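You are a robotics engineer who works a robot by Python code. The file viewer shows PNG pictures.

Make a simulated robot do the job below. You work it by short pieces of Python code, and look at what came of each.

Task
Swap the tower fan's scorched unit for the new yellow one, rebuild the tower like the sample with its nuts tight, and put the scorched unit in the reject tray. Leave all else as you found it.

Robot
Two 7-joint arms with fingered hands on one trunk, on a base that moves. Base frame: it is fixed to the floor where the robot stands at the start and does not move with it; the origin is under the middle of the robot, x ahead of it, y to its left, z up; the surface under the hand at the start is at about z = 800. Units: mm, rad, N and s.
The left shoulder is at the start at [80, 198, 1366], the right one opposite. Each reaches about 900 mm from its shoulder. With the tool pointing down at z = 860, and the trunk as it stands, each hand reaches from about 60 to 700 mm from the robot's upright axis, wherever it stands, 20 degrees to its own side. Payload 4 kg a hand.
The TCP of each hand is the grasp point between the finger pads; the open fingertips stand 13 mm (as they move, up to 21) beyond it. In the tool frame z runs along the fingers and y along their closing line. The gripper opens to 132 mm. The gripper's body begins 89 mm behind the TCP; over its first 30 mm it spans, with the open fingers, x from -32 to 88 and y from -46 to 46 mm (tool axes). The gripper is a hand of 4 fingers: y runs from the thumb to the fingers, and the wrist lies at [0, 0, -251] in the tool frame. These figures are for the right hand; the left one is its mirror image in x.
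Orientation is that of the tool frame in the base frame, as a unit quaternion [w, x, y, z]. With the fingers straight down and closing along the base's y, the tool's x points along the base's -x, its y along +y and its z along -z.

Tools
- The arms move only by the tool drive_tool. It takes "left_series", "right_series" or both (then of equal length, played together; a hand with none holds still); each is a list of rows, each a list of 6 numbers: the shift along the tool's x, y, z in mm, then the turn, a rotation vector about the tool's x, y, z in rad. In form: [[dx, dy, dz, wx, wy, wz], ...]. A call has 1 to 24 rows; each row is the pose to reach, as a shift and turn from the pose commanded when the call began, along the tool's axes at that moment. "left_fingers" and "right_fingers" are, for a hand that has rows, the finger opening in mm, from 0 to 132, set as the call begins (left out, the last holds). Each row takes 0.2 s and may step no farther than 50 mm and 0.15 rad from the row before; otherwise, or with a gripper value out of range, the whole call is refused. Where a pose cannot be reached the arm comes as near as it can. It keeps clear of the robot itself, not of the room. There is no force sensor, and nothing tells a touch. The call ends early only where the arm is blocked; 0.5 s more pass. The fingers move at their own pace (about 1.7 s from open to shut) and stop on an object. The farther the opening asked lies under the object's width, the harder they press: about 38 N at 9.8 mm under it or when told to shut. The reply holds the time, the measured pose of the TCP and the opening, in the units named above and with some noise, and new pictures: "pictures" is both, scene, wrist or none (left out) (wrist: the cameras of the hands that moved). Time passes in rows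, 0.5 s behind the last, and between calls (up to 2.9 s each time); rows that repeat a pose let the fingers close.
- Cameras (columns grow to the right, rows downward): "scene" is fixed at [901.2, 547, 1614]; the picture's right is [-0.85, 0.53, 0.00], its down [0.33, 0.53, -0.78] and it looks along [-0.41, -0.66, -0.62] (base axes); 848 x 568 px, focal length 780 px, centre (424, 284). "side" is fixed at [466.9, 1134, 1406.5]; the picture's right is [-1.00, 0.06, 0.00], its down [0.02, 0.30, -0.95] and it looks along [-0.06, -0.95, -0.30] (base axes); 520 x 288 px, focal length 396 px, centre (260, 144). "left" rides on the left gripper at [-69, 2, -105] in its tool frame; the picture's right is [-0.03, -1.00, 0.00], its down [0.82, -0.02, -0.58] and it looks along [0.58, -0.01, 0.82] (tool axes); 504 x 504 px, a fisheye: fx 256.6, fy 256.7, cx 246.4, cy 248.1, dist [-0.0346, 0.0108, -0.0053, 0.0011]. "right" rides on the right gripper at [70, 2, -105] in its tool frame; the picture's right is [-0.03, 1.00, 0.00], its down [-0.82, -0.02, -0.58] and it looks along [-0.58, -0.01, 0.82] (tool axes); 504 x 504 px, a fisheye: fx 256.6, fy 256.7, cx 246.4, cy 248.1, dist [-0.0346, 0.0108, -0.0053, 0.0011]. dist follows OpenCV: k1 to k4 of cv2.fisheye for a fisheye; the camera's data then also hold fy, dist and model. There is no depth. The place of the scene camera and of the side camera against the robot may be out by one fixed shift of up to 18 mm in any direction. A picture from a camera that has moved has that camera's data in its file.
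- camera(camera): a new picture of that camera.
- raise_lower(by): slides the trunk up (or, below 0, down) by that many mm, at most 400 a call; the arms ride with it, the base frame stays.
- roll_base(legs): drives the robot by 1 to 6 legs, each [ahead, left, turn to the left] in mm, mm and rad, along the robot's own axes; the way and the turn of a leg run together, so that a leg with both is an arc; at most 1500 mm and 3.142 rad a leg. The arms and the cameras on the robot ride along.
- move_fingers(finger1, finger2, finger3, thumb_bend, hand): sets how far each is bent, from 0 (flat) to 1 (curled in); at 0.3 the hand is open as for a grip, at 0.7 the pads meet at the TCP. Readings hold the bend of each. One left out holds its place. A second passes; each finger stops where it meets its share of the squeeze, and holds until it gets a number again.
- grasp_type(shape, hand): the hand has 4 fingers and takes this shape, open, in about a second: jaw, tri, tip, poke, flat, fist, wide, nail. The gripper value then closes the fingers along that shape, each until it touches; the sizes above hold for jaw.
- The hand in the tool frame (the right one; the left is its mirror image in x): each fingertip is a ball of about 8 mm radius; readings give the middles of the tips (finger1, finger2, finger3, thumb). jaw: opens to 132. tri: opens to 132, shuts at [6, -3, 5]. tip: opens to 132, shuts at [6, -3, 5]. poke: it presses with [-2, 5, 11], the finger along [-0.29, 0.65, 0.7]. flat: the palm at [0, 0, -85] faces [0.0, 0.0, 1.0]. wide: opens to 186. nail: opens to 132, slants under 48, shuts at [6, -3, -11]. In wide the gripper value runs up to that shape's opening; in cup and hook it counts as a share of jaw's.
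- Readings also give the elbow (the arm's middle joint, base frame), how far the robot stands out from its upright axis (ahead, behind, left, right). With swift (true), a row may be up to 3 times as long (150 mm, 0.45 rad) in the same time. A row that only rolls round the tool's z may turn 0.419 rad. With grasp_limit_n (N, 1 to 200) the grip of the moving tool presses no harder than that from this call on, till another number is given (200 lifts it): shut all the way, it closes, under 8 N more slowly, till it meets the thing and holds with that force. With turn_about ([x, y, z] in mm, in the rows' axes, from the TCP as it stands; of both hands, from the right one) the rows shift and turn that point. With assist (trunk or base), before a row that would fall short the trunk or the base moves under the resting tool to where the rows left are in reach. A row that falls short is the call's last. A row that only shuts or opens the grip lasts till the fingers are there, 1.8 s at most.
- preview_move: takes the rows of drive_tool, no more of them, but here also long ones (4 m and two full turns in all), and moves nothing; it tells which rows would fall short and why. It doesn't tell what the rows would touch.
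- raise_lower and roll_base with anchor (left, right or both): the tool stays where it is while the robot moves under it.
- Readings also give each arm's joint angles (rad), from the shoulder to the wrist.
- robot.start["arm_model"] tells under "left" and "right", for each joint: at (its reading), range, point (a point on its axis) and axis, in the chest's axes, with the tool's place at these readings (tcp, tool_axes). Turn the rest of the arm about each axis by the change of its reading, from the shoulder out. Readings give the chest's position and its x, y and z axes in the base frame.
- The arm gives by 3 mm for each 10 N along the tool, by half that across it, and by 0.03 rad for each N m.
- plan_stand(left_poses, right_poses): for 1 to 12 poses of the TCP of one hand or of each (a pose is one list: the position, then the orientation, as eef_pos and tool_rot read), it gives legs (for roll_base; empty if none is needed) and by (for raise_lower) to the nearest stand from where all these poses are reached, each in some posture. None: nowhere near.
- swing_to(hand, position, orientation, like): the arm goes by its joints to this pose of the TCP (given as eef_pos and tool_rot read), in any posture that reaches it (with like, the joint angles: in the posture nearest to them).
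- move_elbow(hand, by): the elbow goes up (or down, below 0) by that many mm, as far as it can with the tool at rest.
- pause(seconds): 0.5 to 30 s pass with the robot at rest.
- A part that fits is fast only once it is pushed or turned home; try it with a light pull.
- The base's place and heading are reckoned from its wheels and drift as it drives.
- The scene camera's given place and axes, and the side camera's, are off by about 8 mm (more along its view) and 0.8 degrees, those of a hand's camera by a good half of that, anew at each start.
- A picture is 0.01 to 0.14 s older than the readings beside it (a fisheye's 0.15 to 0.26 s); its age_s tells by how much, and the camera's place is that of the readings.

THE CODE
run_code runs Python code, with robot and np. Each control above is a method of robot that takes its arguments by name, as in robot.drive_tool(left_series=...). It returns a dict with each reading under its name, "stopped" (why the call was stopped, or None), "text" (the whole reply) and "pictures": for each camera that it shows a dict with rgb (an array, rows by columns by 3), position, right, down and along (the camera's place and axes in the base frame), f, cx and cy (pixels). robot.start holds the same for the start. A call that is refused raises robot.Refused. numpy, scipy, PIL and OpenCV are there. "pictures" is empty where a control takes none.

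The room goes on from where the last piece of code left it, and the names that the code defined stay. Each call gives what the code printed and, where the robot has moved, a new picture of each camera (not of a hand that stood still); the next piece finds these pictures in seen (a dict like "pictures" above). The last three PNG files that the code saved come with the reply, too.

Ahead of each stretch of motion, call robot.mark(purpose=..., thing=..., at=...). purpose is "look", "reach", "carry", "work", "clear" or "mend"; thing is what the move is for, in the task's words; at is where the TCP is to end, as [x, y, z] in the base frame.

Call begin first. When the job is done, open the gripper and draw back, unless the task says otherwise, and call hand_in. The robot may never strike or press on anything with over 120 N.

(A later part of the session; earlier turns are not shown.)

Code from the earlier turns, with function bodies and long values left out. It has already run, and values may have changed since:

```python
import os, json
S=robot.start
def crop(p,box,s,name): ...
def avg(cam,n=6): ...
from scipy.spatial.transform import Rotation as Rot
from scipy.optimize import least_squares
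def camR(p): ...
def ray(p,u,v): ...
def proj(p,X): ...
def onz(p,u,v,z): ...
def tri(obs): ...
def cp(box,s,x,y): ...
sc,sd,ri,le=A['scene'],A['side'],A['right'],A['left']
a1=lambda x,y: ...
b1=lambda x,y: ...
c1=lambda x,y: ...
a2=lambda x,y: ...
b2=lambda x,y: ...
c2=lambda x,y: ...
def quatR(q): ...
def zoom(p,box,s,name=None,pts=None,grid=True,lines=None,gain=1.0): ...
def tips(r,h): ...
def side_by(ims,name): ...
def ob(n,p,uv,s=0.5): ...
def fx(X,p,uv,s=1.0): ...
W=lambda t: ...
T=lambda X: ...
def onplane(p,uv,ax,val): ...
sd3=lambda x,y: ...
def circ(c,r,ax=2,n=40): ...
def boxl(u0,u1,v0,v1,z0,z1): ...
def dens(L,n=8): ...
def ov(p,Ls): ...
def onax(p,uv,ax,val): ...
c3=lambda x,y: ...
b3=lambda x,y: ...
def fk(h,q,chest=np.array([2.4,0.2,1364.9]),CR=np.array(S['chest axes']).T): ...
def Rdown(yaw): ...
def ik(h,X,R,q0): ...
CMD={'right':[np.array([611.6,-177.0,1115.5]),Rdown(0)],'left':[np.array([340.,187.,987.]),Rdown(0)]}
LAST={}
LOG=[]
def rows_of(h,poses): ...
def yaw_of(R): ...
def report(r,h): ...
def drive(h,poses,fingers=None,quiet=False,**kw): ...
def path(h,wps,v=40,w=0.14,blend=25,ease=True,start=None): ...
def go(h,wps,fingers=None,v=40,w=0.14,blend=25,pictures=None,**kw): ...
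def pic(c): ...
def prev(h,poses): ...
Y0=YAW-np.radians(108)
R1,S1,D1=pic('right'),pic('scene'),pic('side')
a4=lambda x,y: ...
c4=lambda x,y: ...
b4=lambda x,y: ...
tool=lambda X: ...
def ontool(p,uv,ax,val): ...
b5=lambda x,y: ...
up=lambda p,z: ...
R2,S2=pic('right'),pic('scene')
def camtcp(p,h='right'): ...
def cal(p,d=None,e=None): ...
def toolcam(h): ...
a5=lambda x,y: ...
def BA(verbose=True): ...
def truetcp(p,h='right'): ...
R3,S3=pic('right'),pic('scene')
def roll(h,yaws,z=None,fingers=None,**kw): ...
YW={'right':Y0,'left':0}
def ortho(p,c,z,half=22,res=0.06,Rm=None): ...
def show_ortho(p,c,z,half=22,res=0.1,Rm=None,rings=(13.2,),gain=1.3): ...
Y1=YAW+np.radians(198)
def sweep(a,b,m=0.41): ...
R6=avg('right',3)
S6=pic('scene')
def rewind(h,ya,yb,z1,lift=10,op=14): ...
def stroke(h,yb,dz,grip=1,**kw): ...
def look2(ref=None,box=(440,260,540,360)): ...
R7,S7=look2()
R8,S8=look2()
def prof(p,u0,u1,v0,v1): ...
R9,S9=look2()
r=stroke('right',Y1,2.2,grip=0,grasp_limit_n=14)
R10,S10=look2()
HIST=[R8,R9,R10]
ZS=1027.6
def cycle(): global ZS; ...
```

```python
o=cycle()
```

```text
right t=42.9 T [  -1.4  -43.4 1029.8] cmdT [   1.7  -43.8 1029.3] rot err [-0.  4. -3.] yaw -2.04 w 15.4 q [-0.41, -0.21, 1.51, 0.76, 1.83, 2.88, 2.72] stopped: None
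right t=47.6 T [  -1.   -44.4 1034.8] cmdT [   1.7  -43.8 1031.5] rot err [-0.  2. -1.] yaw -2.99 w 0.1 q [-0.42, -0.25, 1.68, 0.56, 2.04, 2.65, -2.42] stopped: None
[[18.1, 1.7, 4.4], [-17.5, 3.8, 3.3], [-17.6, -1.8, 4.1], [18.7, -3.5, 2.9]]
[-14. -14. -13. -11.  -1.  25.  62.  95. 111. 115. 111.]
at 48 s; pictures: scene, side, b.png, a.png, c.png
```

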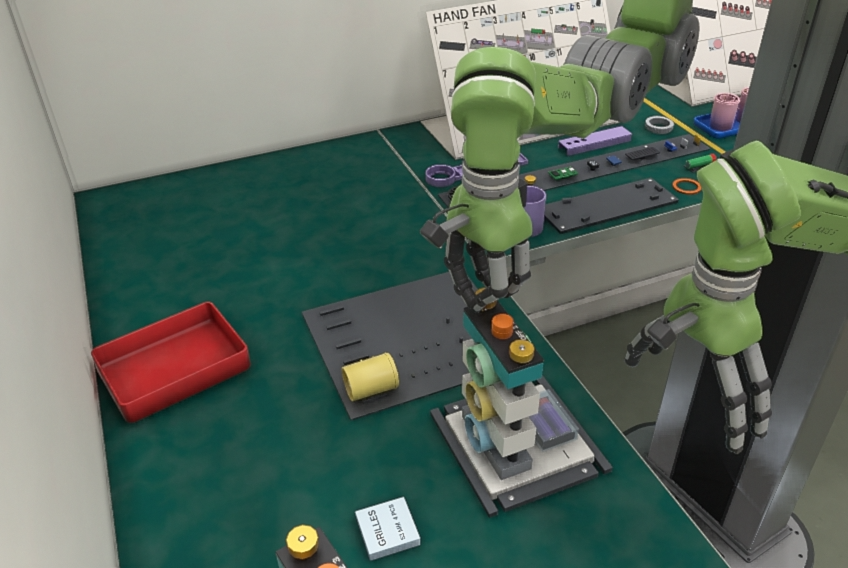

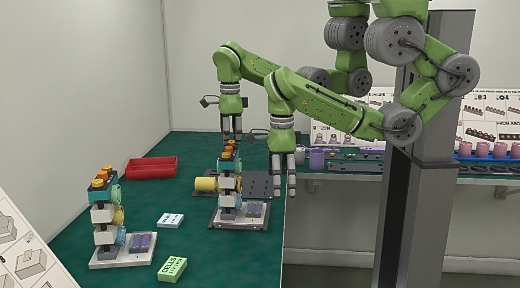

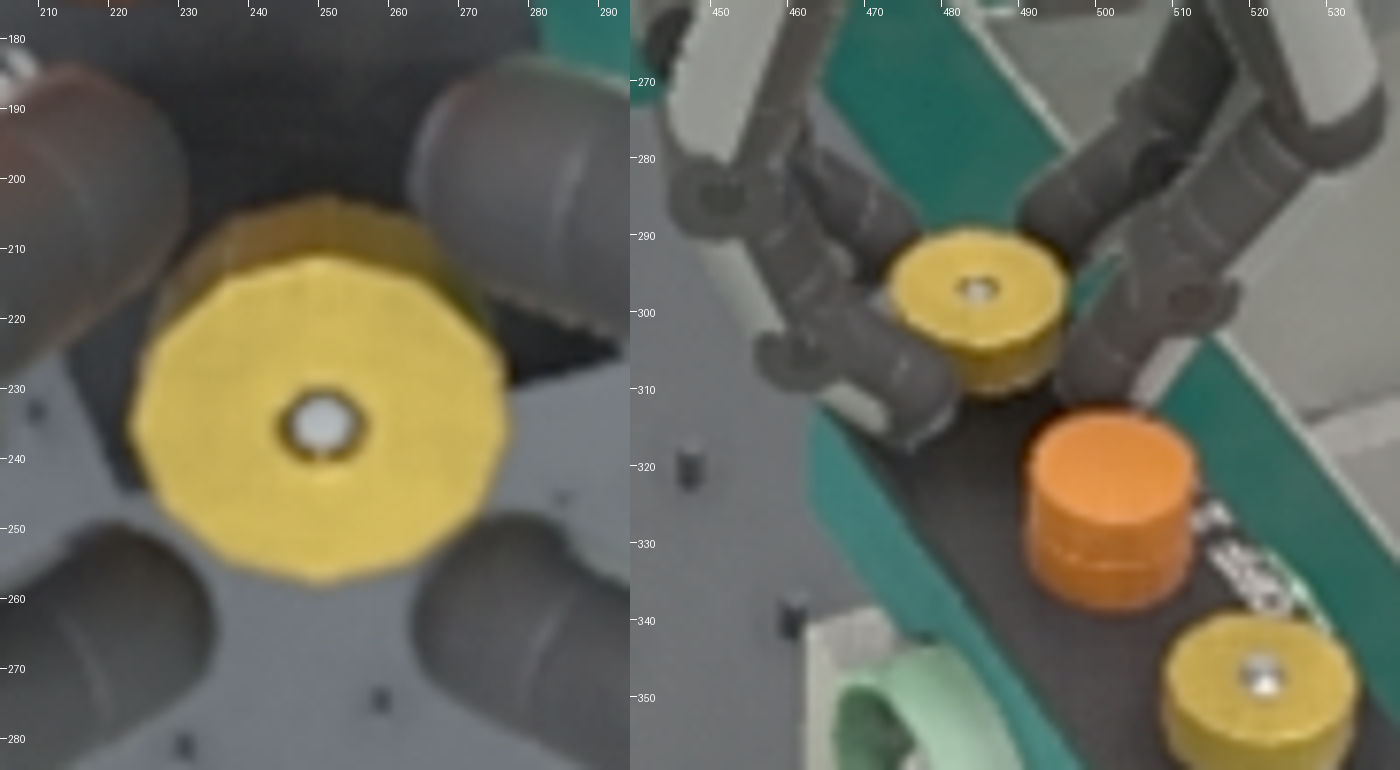

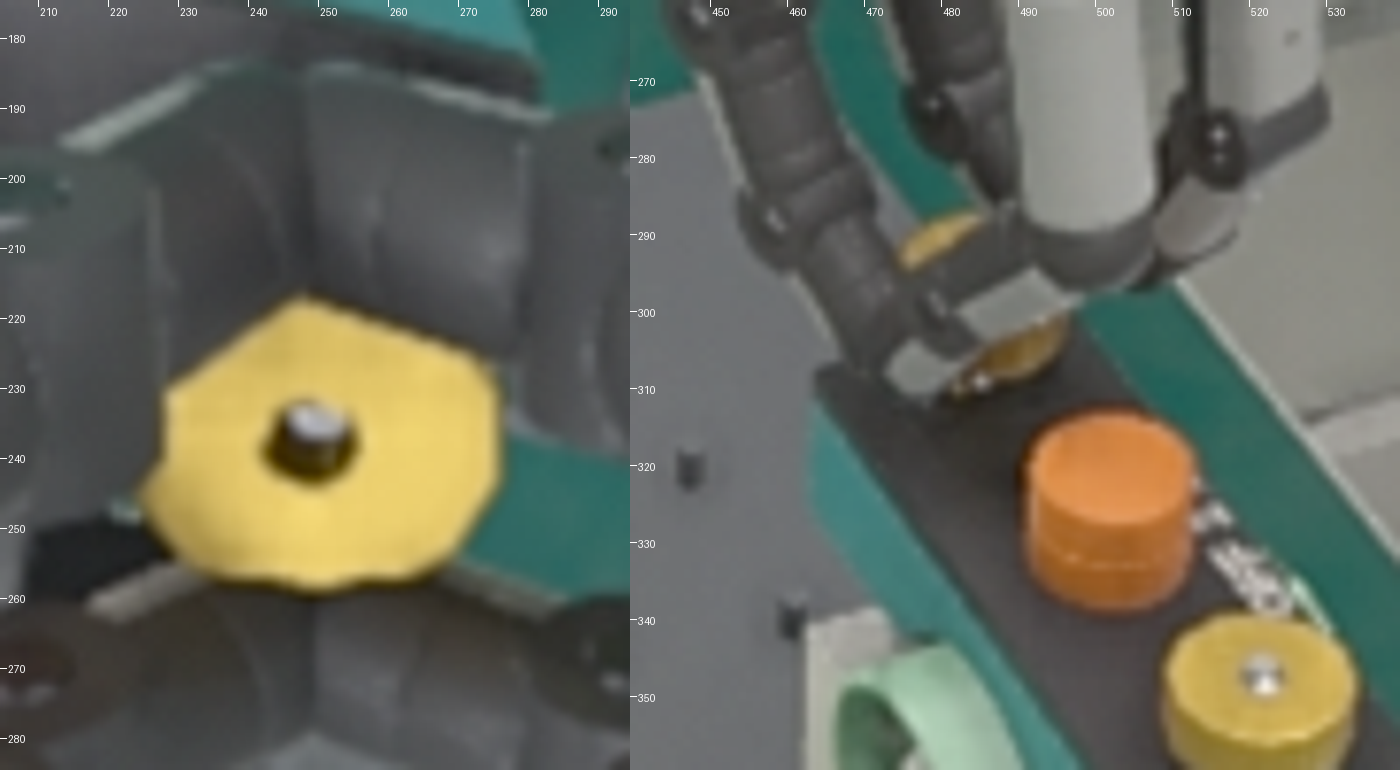

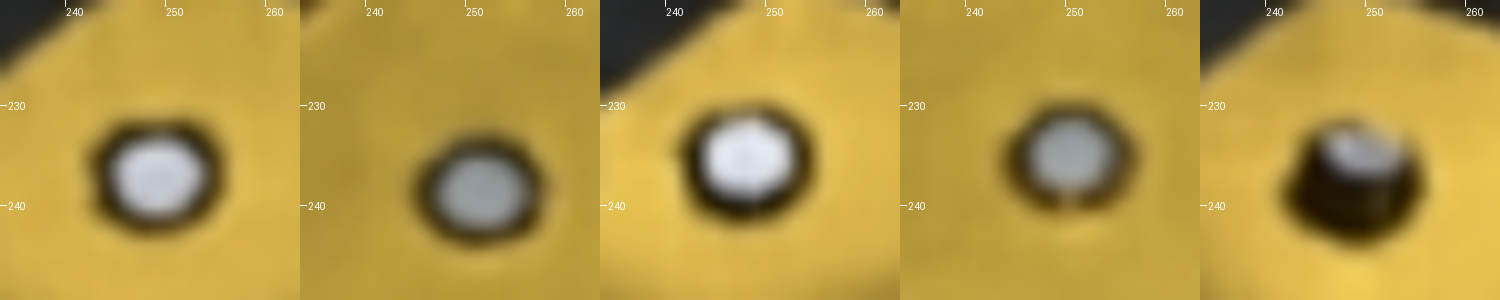

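```python
R11=HIST[-1]
robot.mark(purpose='carry',thing='right nut',at=W([-85,-300,820]).tolist())
p0,R0=CMD['right']
r=drive('right',[(p0+[0,0,d],R0) for d in (3,8,15,23,30)])
Rb,Sb=look2(box=(440,250,540,350)); D2=avg('side',3);D2['cam']='side'
zoom(D2,(205,105,260,165),14,'b.png',gain=1.4)
```

```text
right t=48.9 T [  -0.7  -43.3 1056.9] cmdT [   1.7  -43.8 1061.5] rot err [-0.  2. -1.] yaw -2.99 w 0.1 q [-0.42, -0.2, 1.68, 0.57, 1.87, 2.83, -2.58] stopped: None
at 49 s; pictures: scene, right, side, a.png, b.png
```

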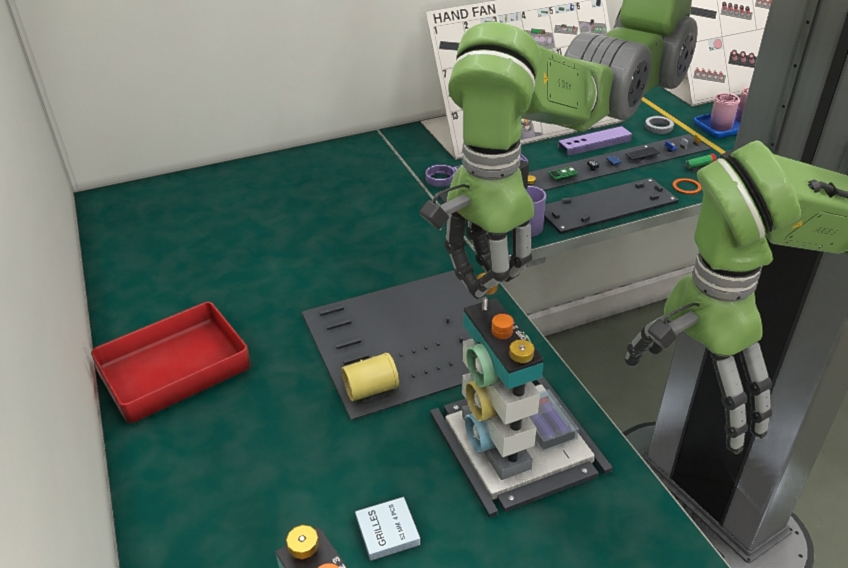

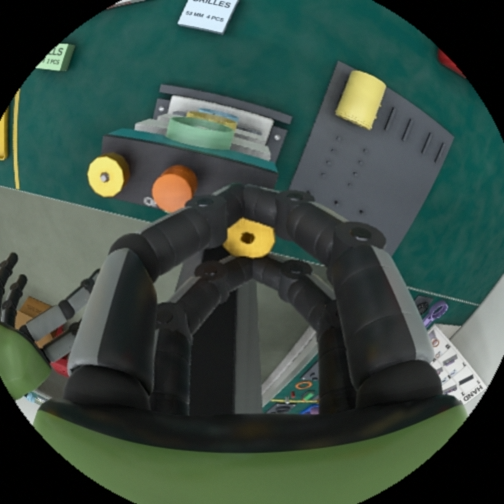

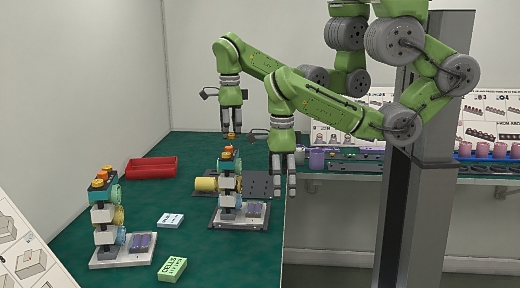

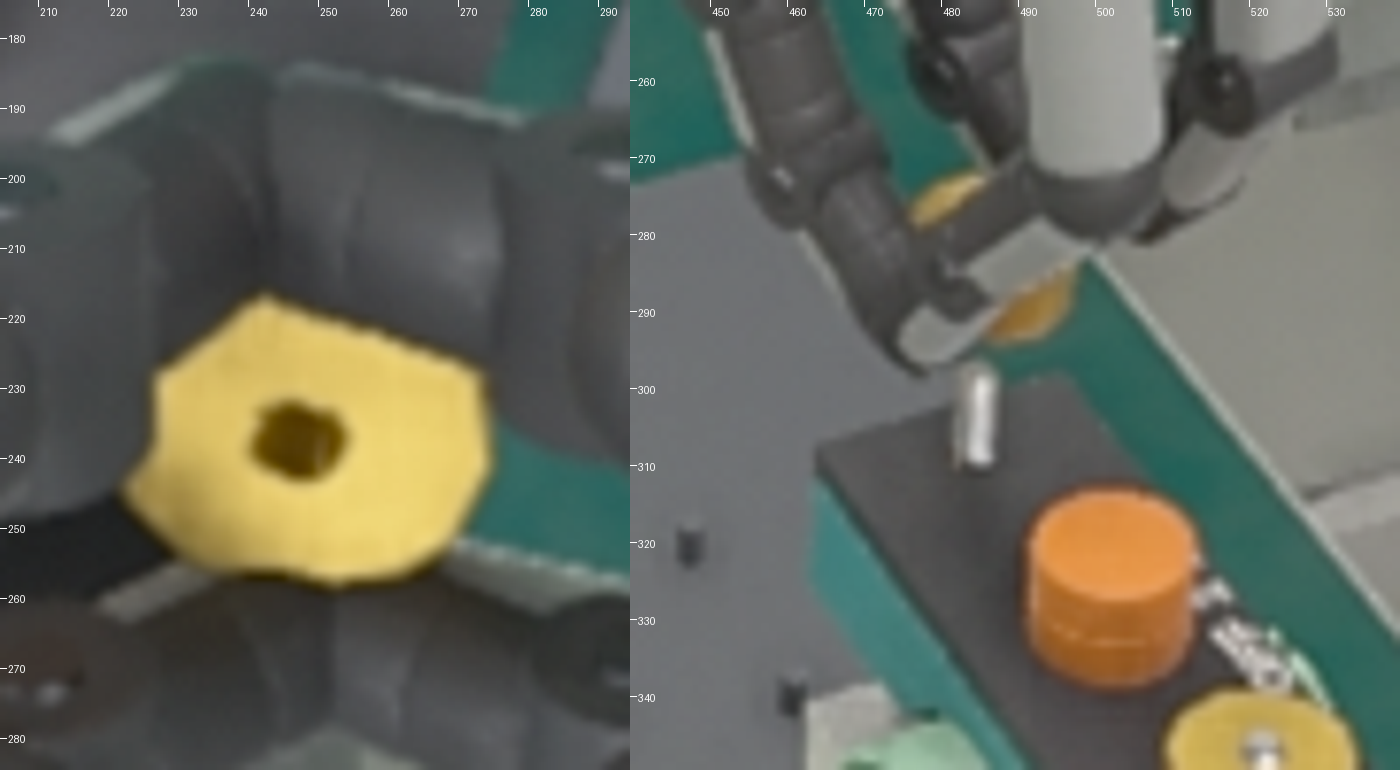

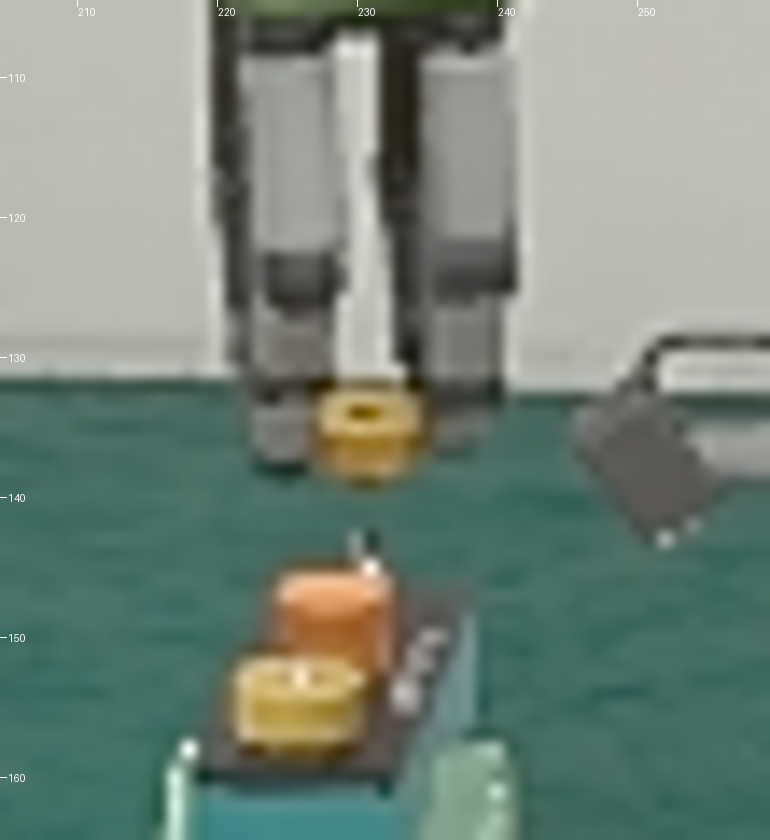

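```python
def Wz(u,v,z): return W([u,v,z])
def goy(h,wps,**kw):
    """waypoints (pos,yaw) with the tool straight down; big turns are split"""
    p,y=CMD[h][0],YW[h]; out=[]
    for q,yy in wps:
        n=int(np.ceil(abs(yy-y)/1.0)) or 1
        for k in range(1,n+1): out.append((p+(np.asarray(q)-p)*k/n,Rdown(y+(yy-y)*k/n)))
        p,y=np.asarray(q,float),yy
    YW[h]=y; return go(h,out,**kw)
def rows_of(h,poses):
    p0,R0=CMD[h]; out=[]; last=np.zeros(3)
    for p,R in poses:
        rv=Rot.from_matrix(R0.T@R).as_rotvec(); a=np.linalg.norm(rv)
        if a>1e-6:
            c=[rv/a*(a+2*np.pi*k) for k in(-1,0,1)]; rv=min(c,key=lambda x:np.linalg.norm(x-last))
        last=rv; out.append(np.concatenate([(np.asarray(p,float)-p0)@R0,rv]).tolist())
    return out
PN1=Wz(-70,-290,0)
robot.mark(purpose='carry',thing='right nut',at=up(PN1,820).tolist())
r=goy('right',[(Wz(-25,-150,1040),2.2),(up(PN1,880),0.0),(up(PN1,833),-0.45)],v=36,w=0.24,swift=True)
Rb=avg('right',3);Rb['cam']='right';Sb=avg('scene',3);Sb['cam']='scene';D2=avg('side',3);D2['cam']='side'
c=proj(cal(Sb),up(PN1,825)).astype(int); d=proj(cal(D2),up(PN1,825)).astype(int)
side_by([zoom(Sb,(c[0]-30,c[1]-30,c[0]+30,c[1]+30),12,gain=1.4),zoom(D2,(d[0]-15,d[1]-15,d[0]+15,d[1]+15),24,gain=1.4)],'a.png')
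zoom(Rb,(195,165,305,285),8,'b.png',gain=1.4); print(T(truetcp(Rb)[0]),r['right_fingertips'])
```

```text
right t=49.8 T [   0.1  -47.8 1055.2] cmdT [ -70. -290.  833.] rot err [   -0.    -0. -2592.] yaw -3.04 w 0.1 q [-0.41, -0.22, 1.68, 0.6, 1.87, 2.84, -2.54] stopped: None
[   0.8  -48.2 1054.3] [[18.2, 1.0, 3.9], [-17.9, 4.8, 4.3], [-17.8, -1.0, 4.0], [18.2, -6.2, 5.3]]
at 50 s; pictures: scene, right, side, a.png, b.png
```

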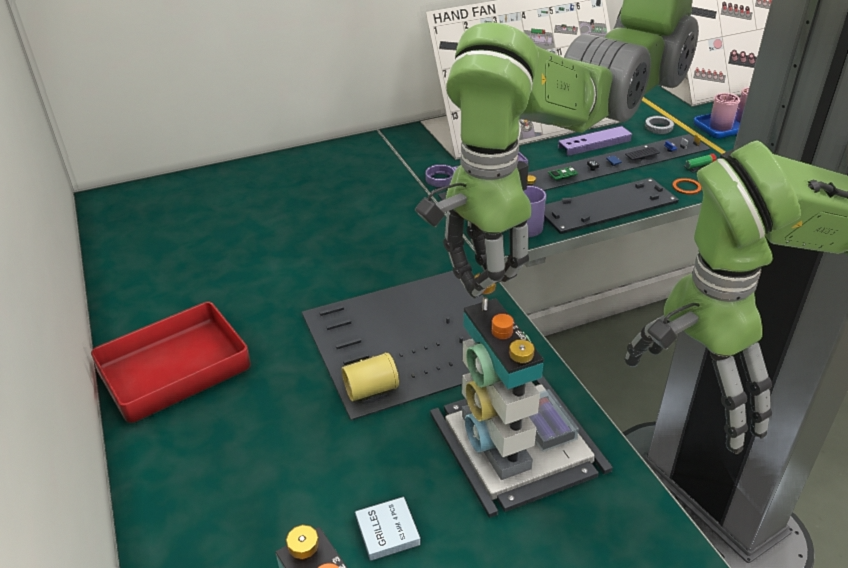

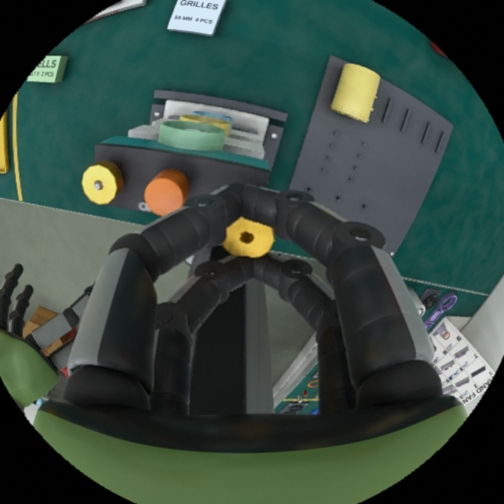

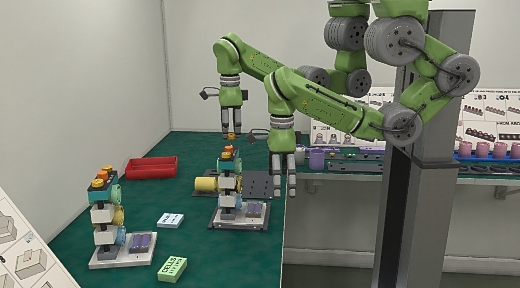

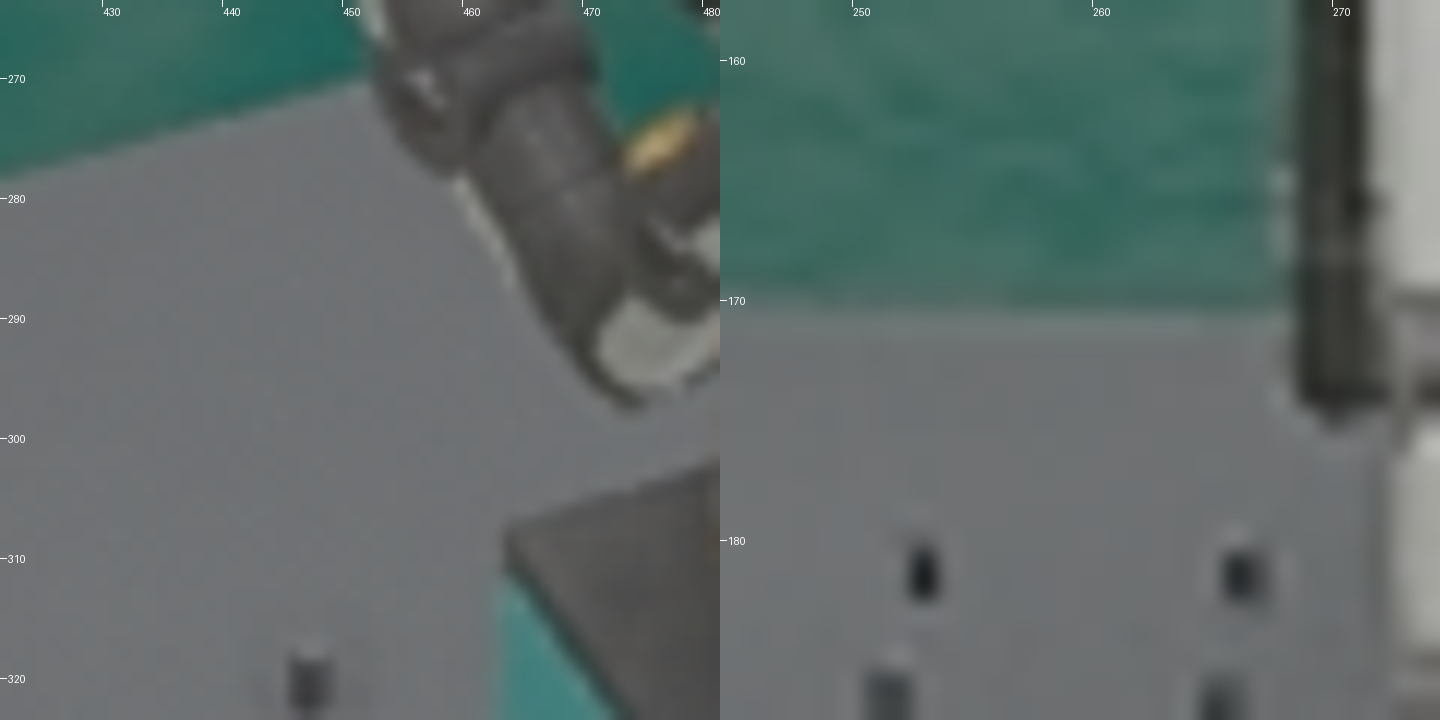

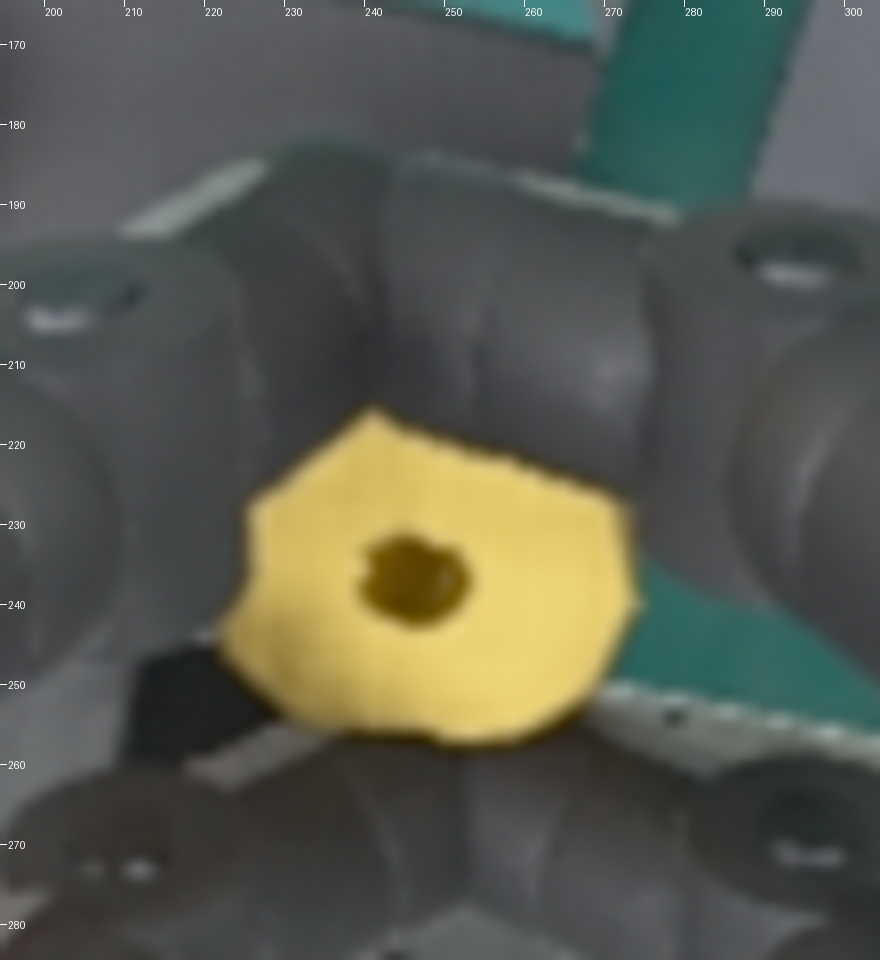

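```python
print(LOG[-1][2]['text']); print(LOG[-2][2]['text'])
print(robot.preview_move(right_series=[[0,0,0,0,0,0]])['text'])
```

```text
clock: 49.8
left_eef_pos: [340.0, 188.3, 986.8]
left_tool_rot: [-0.001, 0.0, 1.0, 0.0]
left_grip_width: 132.1
left_shape: jaw
left_bend: [0.3, 0.3, 0.3, 0.3]
left_fingertips: [[-18.7, 74.0, 5.3], [17.5, 73.5, 5.9], [17.7, -73.9, 5.0], [-17.8, -74.5, 5.2]]
left_joint angles: [-0.038, -1.084, 1.621, 1.48, 1.981, 2.714, -2.693]
left_elbow: [49.7, 197.7, 1140.3]
right_eef_pos: [468.9, -30.6, 1055.2]
right_tool_rot: [0.0, 0.999, 0.05, 0.0]
right_grip_width: 0.1
right_shape: jaw
right_bend: [0.73, 0.71, 0.73, 0.7]
right_fingertips: [[18.2, 1.0, 3.9], [-17.9, 4.8, 4.3], [-17.8, -1.0, 4.0], [18.2, -6.2, 5.3]]
right_joint angles: [-0.407, -0.225, 1.679, 0.604, 1.866, 2.838, -2.538]
right_elbow: [200.8, -144.0, 1198.4]
right hand out of reach, approached as far as the arm can: row 1 (row 1: joint 3, 6 at its end (1 is at the shoulder); short by 7.0 mm and 0.052 rad)
right joints allow a turn about the tool's z of: [5.411, -0.349]
trunk travel left (down, up): [-754.0, 86.0]
robot x, y, heading: [-0.4, -0.5, -0.002]
stands out: [563.0, 275.0, 275.0, 286.0]
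chest position: [2.1, -0.0, 1343.8]
chest axes: [[1.0, 0.0, -0.0016], [0.0, 1.0, -0.0006], [0.0016, 0.0006, 1.0]]
clock: 48.9
left_eef_pos: [339.6, 188.1, 986.9]
left_tool_rot: [-0.001, 0.0, 1.0, 0.0]
left_grip_width: 132.1
left_shape: jaw
left_bend: [0.3, 0.3, 0.3, 0.3]
left_fingertips: [[-18.7, 74.0, 5.3], [17.5, 73.5, 5.9], [17.7, -73.9, 5.0], [-17.8, -74.5, 5.2]]
left_joint angles: [-0.038, -1.084, 1.621, 1.48, 1.981, 2.714, -2.693]
left_elbow: [48.1, 199.3, 1136.9]
right_eef_pos: [468.8, -26.1, 1056.9]
right_tool_rot: [0.0, 0.997, 0.078, -0.001]
right_grip_width: 0.1
right_shape: jaw
right_bend: [0.73, 0.72, 0.73, 0.7]
right_fingertips: [[18.2, 1.0, 3.9], [-17.9, 4.8, 4.3], [-17.8, -1.0, 4.0], [18.5, -5.3, 5.2]]
right_joint angles: [-0.415, -0.201, 1.681, 0.571, 1.873, 2.833, -2.581]
right_elbow: [206.0, -138.0, 1199.4]
right hand out of reach, approached as far as the arm can: row 5 (row 5: joint 3, 6 at its end (1 is at the shoulder); short by 5.0 mm and 0.0 rad)
right joints allow a turn about the tool's z of: [5.585, -0.349]
trunk travel left (down, up): [-754.0, 86.0]
robot x, y, heading: [-0.4, -0.5, -0.002]
stands out: [565.0, 275.0, 275.0, 287.0]
chest position: [1.7, -0.1, 1343.8]
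chest axes: [[1.0, 0.0, -0.0013], [0.0, 1.0, -0.0004], [0.0013, 0.0004, 1.0]]
every row is in reach
right fingertips at the last pose, as now bent (base frame): [[486.0, -30.0, 1052.0], [451.0, -38.0, 1051.0], [450.0, -32.0, 1051.0], [486.0, -23.0, 1050.0]]
at 50 s; pictures: scene, side
```

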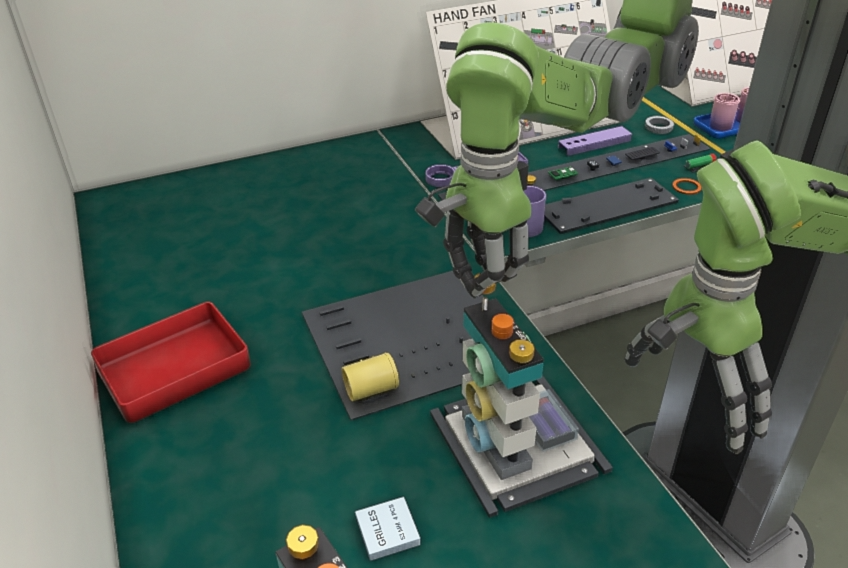

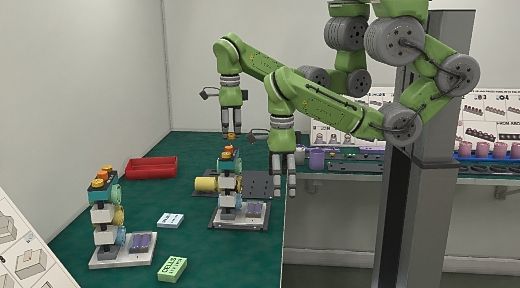

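```python
import re
def sync(h,n=14,setit=True):
    rng=np.random.default_rng(1); D=[]
    for i in range(n):
        row=np.concatenate([rng.uniform(-1,1,3)*(40 if i<6 else 250),(rng.uniform(-1,1,3)*1.5) if i<6 else np.zeros(3)])
        t=robot.preview_move(**{h+'_series':[row.tolist()]})['text']
        m=re.search(h+r' fingertips at the last pose.*?: (\[\[.*?\]\])',t)
        if m: D.append((row,np.array(json.loads(m.group(1)))))
    r=LAST['r']; Rg=quatR(r[h+'_tool_rot'])
    def res(x):
        R0=Rg@Rot.from_rotvec(x[3:6]).as_matrix(); tp=x[6:].reshape(4,3)
        return np.concatenate([(x[:3]+(row[:3]+tp@Rot.from_rotvec(row[3:]).as_matrix().T)@R0.T-Y).ravel() for row,Y in D])
    s=least_squares(res,np.concatenate([r[h+'_eef_pos'],np.zeros(3),np.ravel(r[h+'_fingertips'])]))
    p0=s.x[:3]; R0=Rg@Rot.from_rotvec(s.x[3:6]).as_matrix()
    print('sync',h,len(D),'rms %.2f'%np.sqrt(np.mean(s.fun**2)),'T',T(p0),'yaw %.3f'%yaw_of(R0),'tilt',(Rot.from_matrix(R0@Rdown(yaw_of(R0)).T).as_rotvec()*1000).round(1),'tips',s.x[6:].reshape(4,3).round(1).tolist())
    if setit: CMD[h]=[p0,R0]
    return p0,R0
for X in [Wz(-70,-290,820),Wz(125,-170,845),Wz(115,-270,845),Wz(0,0,925),Wz(0,45,1075)]:
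    m=[]
    for dz in (0,45,60):
        q,e=ik('right',X-[0,0,dz],Rdown(0),np.array(S['right_joint angles'])); m.append((round(e,1),q.round(2).tolist()[1:6]))
    print(m)
sync('right',setit=False); sync('left',setit=False)
```

```text
[(np.float64(0.1), [-0.58, 0.8, 1.47, 2.43, 2.1]), (np.float64(0.1), [-0.55, 0.76, 1.34, 2.53, 1.9]), (np.float64(0.1), [-0.53, 0.75, 1.3, 2.56, 1.83])]
[(np.float64(0.0), [0.22, 0.64, 0.75, 2.49, 1.97]), (np.float64(0.0), [0.28, 0.54, 0.66, 2.59, 1.78]), (np.float64(0.0), [0.31, 0.49, 0.63, 2.62, 1.72])]
[(np.float64(0.0), [0.11, 0.72, 0.81, 2.47, 2.01]), (np.float64(0.0), [0.16, 0.62, 0.73, 2.57, 1.83]), (np.float64(0.0), [0.19, 0.58, 0.7, 2.59, 1.77])]
[(np.float64(0.0), [0.02, 0.79, 1.1, 2.18, 2.47]), (np.float64(0.0), [0.02, 0.74, 1.03, 2.34, 2.24]), (np.float64(0.0), [0.02, 0.73, 1.0, 2.38, 2.17])]
[(np.float64(0.0), [0.13, 1.32, 0.61, 1.84, 2.86]), (np.float64(0.0), [0.14, 1.05, 0.87, 1.84, 2.86]), (np.float64(0.0), [0.16, 0.93, 0.96, 1.84, 2.86])]
sync right 14 rms 0.26 T [  -0.6  -48.3 1054.5] yaw -3.041 tilt [ 2.3 -3.7  0. ] tips [[17.9, 1.1, 3.0], [-18.0, 5.0, 4.0], [-18.0, -1.0, 4.0], [19.0, -5.9, 5.0]]
sync left 14 rms 0.25 T [-161.8  147.3  987.3] yaw 0.000 tilt [-0.4 -0.8 -0. ] tips [[-17.9, 73.9, 5.0], [18.0, 74.0, 5.0], [18.1, -74.0, 4.9], [-17.9, -74.0, 5.0]]
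at 50 s; pictures: scene, side
```

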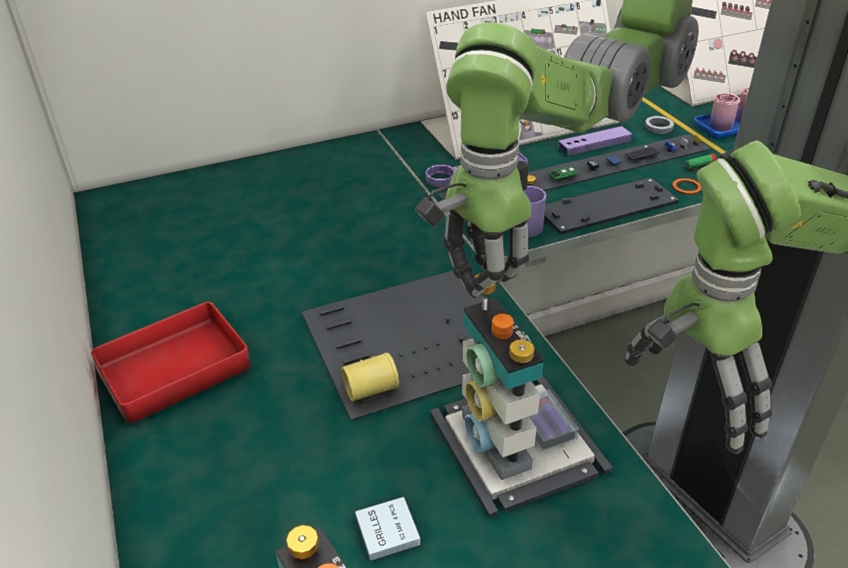

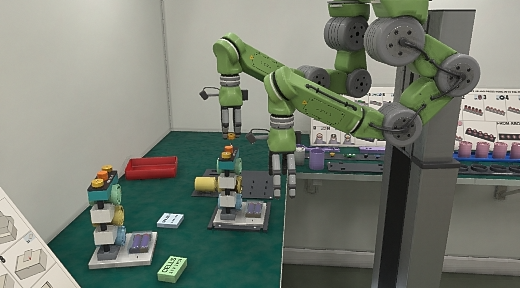

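```python
def check(r):
    for l in r['text'].split('\n'):
        if 'out of reach' in l or 'short' in l or 'block' in l: print('!!',l); return False
    return True
def drive(h,poses,fingers=None,quiet=False,**kw):
    a={h+'_series':rows_of(h,poses)}
    if fingers is not None: a[h+'_fingers']=fingers
    r=robot.drive_tool(**a,**kw); LAST['r']=r; CMD[h]=[np.asarray(poses[-1][0],float),poses[-1][1]]; LOG.append((h,CMD[h],r))
    report(r,h)
    if r['stopped'] or not check(r): print(r['text']); raise RuntimeError('stopped')
    return r
_rep=report
def report(r,h):
    _rep(r,h); print('   chest z',r['chest position'][2]); 
robot.mark(purpose='carry',thing='right nut',at=up(PN1,820).tolist())
r=robot.raise_lower(by=75,anchor='both'); LAST['r']=r; check(r); print(r['chest position'],r['stopped'],r['right_joint angles'])
sync('right'); YW['right']=yaw_of(CMD['right'][1])+2*np.pi
r=goy('right',[(Wz(-25,-150,1040),2.2),(up(PN1,880),0.0),(up(PN1,833),-0.45)],v=36,w=0.24,swift=True)
Rb=avg('right',3);Rb['cam']='right';Sb=avg('scene',3);Sb['cam']='scene';D2=avg('side',3);D2['cam']='side'
c=proj(cal(Sb),up(PN1,825)).astype(int); d=proj(cal(D2),up(PN1,825)).astype(int)
side_by([zoom(Sb,(c[0]-30,c[1]-30,c[0]+30,c[1]+30),12,gain=1.4),zoom(D2,(d[0]-15,d[1]-15,d[0]+15,d[1]+15),24,gain=1.4)],'a.png')
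zoom(Rb,(195,165,305,285),8,'b.png',gain=1.4); print(T(truetcp(Rb)[0]),r['right_fingertips']); sync('right',setit=False)
```

```text
!! right hand out of reach, approached as far as the arm can: row 1
[1.3, 0.2, 1346.1] None [-0.407, -0.229, 1.662, 0.623, 1.869, 2.834, -2.536]
sync right 14 rms 0.28 T [  -0.8  -48.4 1053.5] yaw -3.042 tilt [ 0.1 -3.  -0. ] tips [[17.9, 1.1, 2.9], [-18.0, 5.0, 4.0], [-18.0, -2.0, 4.0], [19.0, -6.0, 5.0]]
right t=52.5 T [  -2.7  -58.9 1050.3] cmdT [ -70. -290.  833.] rot err [   -0.    -0. -2712.] yaw 3.12 w 0.1 q [-0.39, -0.27, 1.66, 0.66, 1.85, 2.86, -2.46] stopped: None
   chest z 1346.1
!! right hand out of reach, approached as far as the arm can: row 2 (row 2: joint 3, 6 at its end (1 is at the shoulder); short by 26.0 mm and 0.244 rad)
clock: 52.5
left_eef_pos: [340.3, 187.4, 985.7]
left_tool_rot: [-0.001, 0.0, 1.0, 0.0]
left_grip_width: 132.1
left_shape: jaw
left_bend: [0.3, 0.3, 0.3, 0.3]
left_fingertips: [[-18.7, 74.0, 5.3], [17.5, 73.5, 5.9], [17.7, -73.9, 5.0], [-17.8, -74.5, 5.2]]
left_joint angles: [-0.04, -1.093, 1.627, 1.47, 2.014, 2.676, -2.658]
left_elbow: [46.9, 201.1, 1141.4]
right_eef_pos: [464.4, -41.2, 1050.3]
right_tool_rot: [0.0, 1.0, -0.01, 0.0]
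right_grip_width: 0.1
right_shape: jaw
right_bend: [0.73, 0.72, 0.72, 0.7]
right_fingertips: [[18.2, 1.0, 3.9], [-18.2, 3.2, 3.2], [-18.4, -2.0, 5.0], [18.2, -6.2, 5.3]]
right_joint angles: [-0.386, -0.267, 1.665, 0.663, 1.847, 2.859, -2.461]
right_elbow: [197.7, -151.5, 1194.9]
right hand out of reach, approached as far as the arm can: row 2 (row 2: joint 3, 6 at its end (1 is at the shoulder); short by 26.0 mm and 0.244 rad)
right joints allow a turn about the tool's z of: [5.411, -0.524]
trunk travel left (down, up): [-755.0, 85.0]
robot x, y, heading: [-0.4, -0.5, -0.002]
stands out: [559.0, 275.0, 275.0, 286.0]
chest position: [1.0, -0.3, 1346.1]
chest axes: [[1.0, 0.0, -0.0011], [0.0, 1.0, 0.0], [0.0011, 0.0, 1.0]]
Traceback (most recent call last):
  File "code29", line 19, in <module>
    r=goy('right',[(Wz(-25,-150,1040),2.2),(up(PN1,880),0.0),(up(PN1,833),-0.45)],v=36,w=0.24,swift=True)
  File "code26", line 10, in goy
    YW[h]=y; return go(h,out,**kw)
                    ~~^^^^^^^^^^^^
  File "code10", line 38, in go
    r=drive(h,[ps[j] for j in ch],fingers if i==0 else None,**kk)
  File "code29", line 11, in drive
    if r['stopped'] or not check(r): print(r['text']); raise RuntimeError('stopped')
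                                                       ^^^^^^^^^^^^^^^^^^^^^^^^^^^^^
RuntimeError: stopped
at 52 s; pictures: scene, right, side
```

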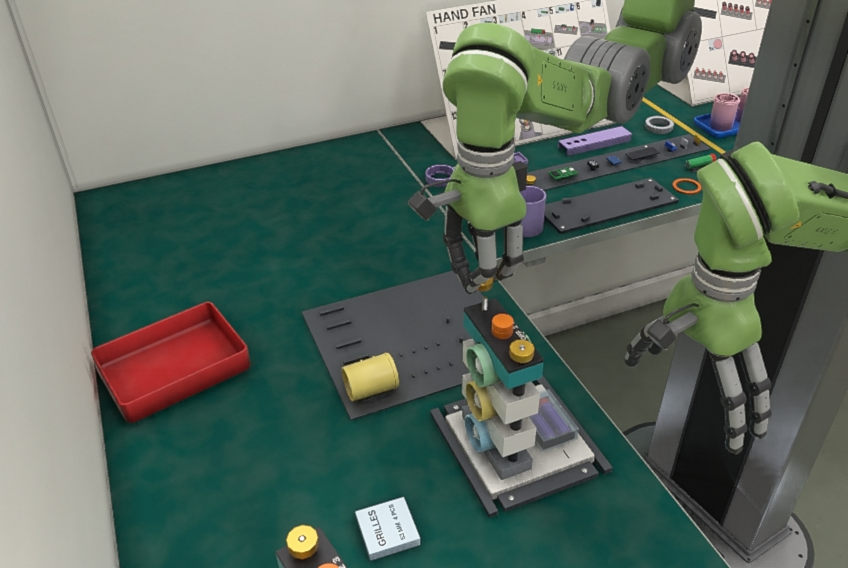

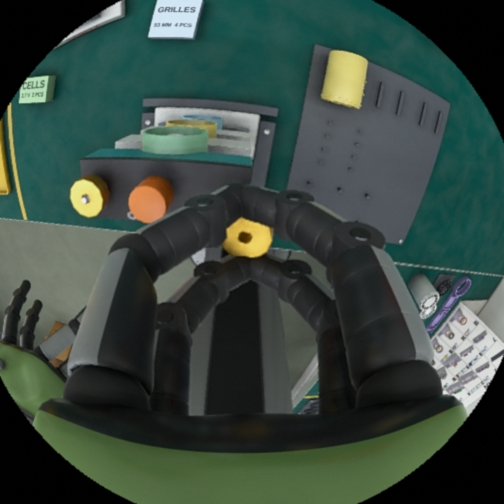

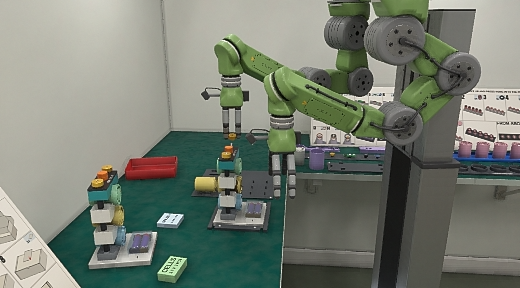

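```python
def drive(h,poses,fingers=None,quiet=False,**kw):
    a={h+'_series':rows_of(h,poses)}
    try:
        t=robot.preview_move(**a)['text']
        if not t.startswith('every row is in reach') and not kw.get('assist'): print(t); raise RuntimeError('preview')
    except robot.Refused as e: print('preview refused',e)
    if fingers is not None: a[h+'_fingers']=fingers
    r=robot.drive_tool(**a,**kw); LAST['r']=r; CMD[h]=[np.asarray(poses[-1][0],float),poses[-1][1]]; LOG.append((h,CMD[h],r))
    report(r,h)
    if r['stopped'] or not check(r): print(r['text']); raise RuntimeError('stopped')
    return r
def goy(h,wps,**kw):
    p,y=CMD[h][0],YW[h]; out=[]
    for q,yy in wps:
        n=int(np.ceil(abs(yy-y)/1.0)) or 1
        for k in range(1,n+1): out.append((p+(np.asarray(q)-p)*k/n,Rdown(y+(yy-y)*k/n)))
        p,y=np.asarray(q,float),yy
    r=go(h,out,**kw); YW[h]=y; return r
r=robot.raise_lower(by=72); LAST['r']=r; check(r); print(r['chest position'],r['stopped'],r['right_joint angles'])
sync('right'); sync('left'); YW['right']=yaw_of(CMD['right'][1])%(2*np.pi)
r=goy('right',[(Wz(-30,-170,1045),2.0),(up(PN1,880),0.0),(up(PN1,833),-0.45)],v=36,w=0.24,swift=True)
Rb=avg('right',3);Rb['cam']='right';Sb=avg('scene',3);Sb['cam']='scene';D2=avg('side',3);D2['cam']='side'
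c=proj(cal(Sb),up(PN1,825)).astype(int); d=proj(cal(D2),up(PN1,825)).astype(int)
side_by([zoom(Sb,(c[0]-30,c[1]-30,c[0]+30,c[1]+30),12,gain=1.4),zoom(D2,(d[0]-15,d[1]-15,d[0]+15,d[1]+15),24,gain=1.4)],'a.png')
zoom(Rb,(195,165,305,285),8,'b.png',gain=1.4); print(T(truetcp(Rb)[0]),r['right_fingertips']); sync('right',setit=False)
```

```text
[1.4, 1.2, 1415.3] None [-0.386, -0.269, 1.679, 0.651, 1.857, 2.848, -2.452]
sync right 14 rms 0.27 T [  -2.1  -59.  1122.6] yaw 3.123 tilt [ 1.6 -4.5  0. ] tips [[17.9, 1.0, 3.0], [-18.1, 3.1, 3.0], [-18.0, -3.0, 5.0], [19.0, -6.1, 5.2]]
sync left 14 rms 0.26 T [-161.7  147.3 1058.1] yaw 0.000 tilt [-0.3  0.8  0. ] tips [[-17.9, 74.0, 5.0], [18.0, 74.0, 5.1], [18.1, -74.0, 5.0], [-17.9, -74.0, 5.0]]
right t=57.8 T [ -70.3 -292.2  831.7] cmdT [ -70. -290.  833.] rot err [-2.  2.  4.] yaw -0.45 w 0.1 q [0.22, -0.43, 0.52, 1.56, 2.46, 2.03, 1.12] stopped: None
   chest z 1411.7
[ -68.  -292.4  829.7] [[18.2, 1.0, 3.9], [-18.2, 3.2, 3.2], [-17.9, -2.2, 5.3], [18.2, -6.2, 5.3]]
sync right 14 rms 0.25 T [ -69.9 -290.2  833.1] yaw -0.450 tilt [-0.8 -1.3 -0. ] tips [[18.1, 1.0, 3.1], [-18.0, 4.1, 2.9], [-18.0, -2.8, 5.0], [19.2, -6.0, 4.9]]
at 58 s; pictures: scene, right, left, side, a.png, b.png
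```

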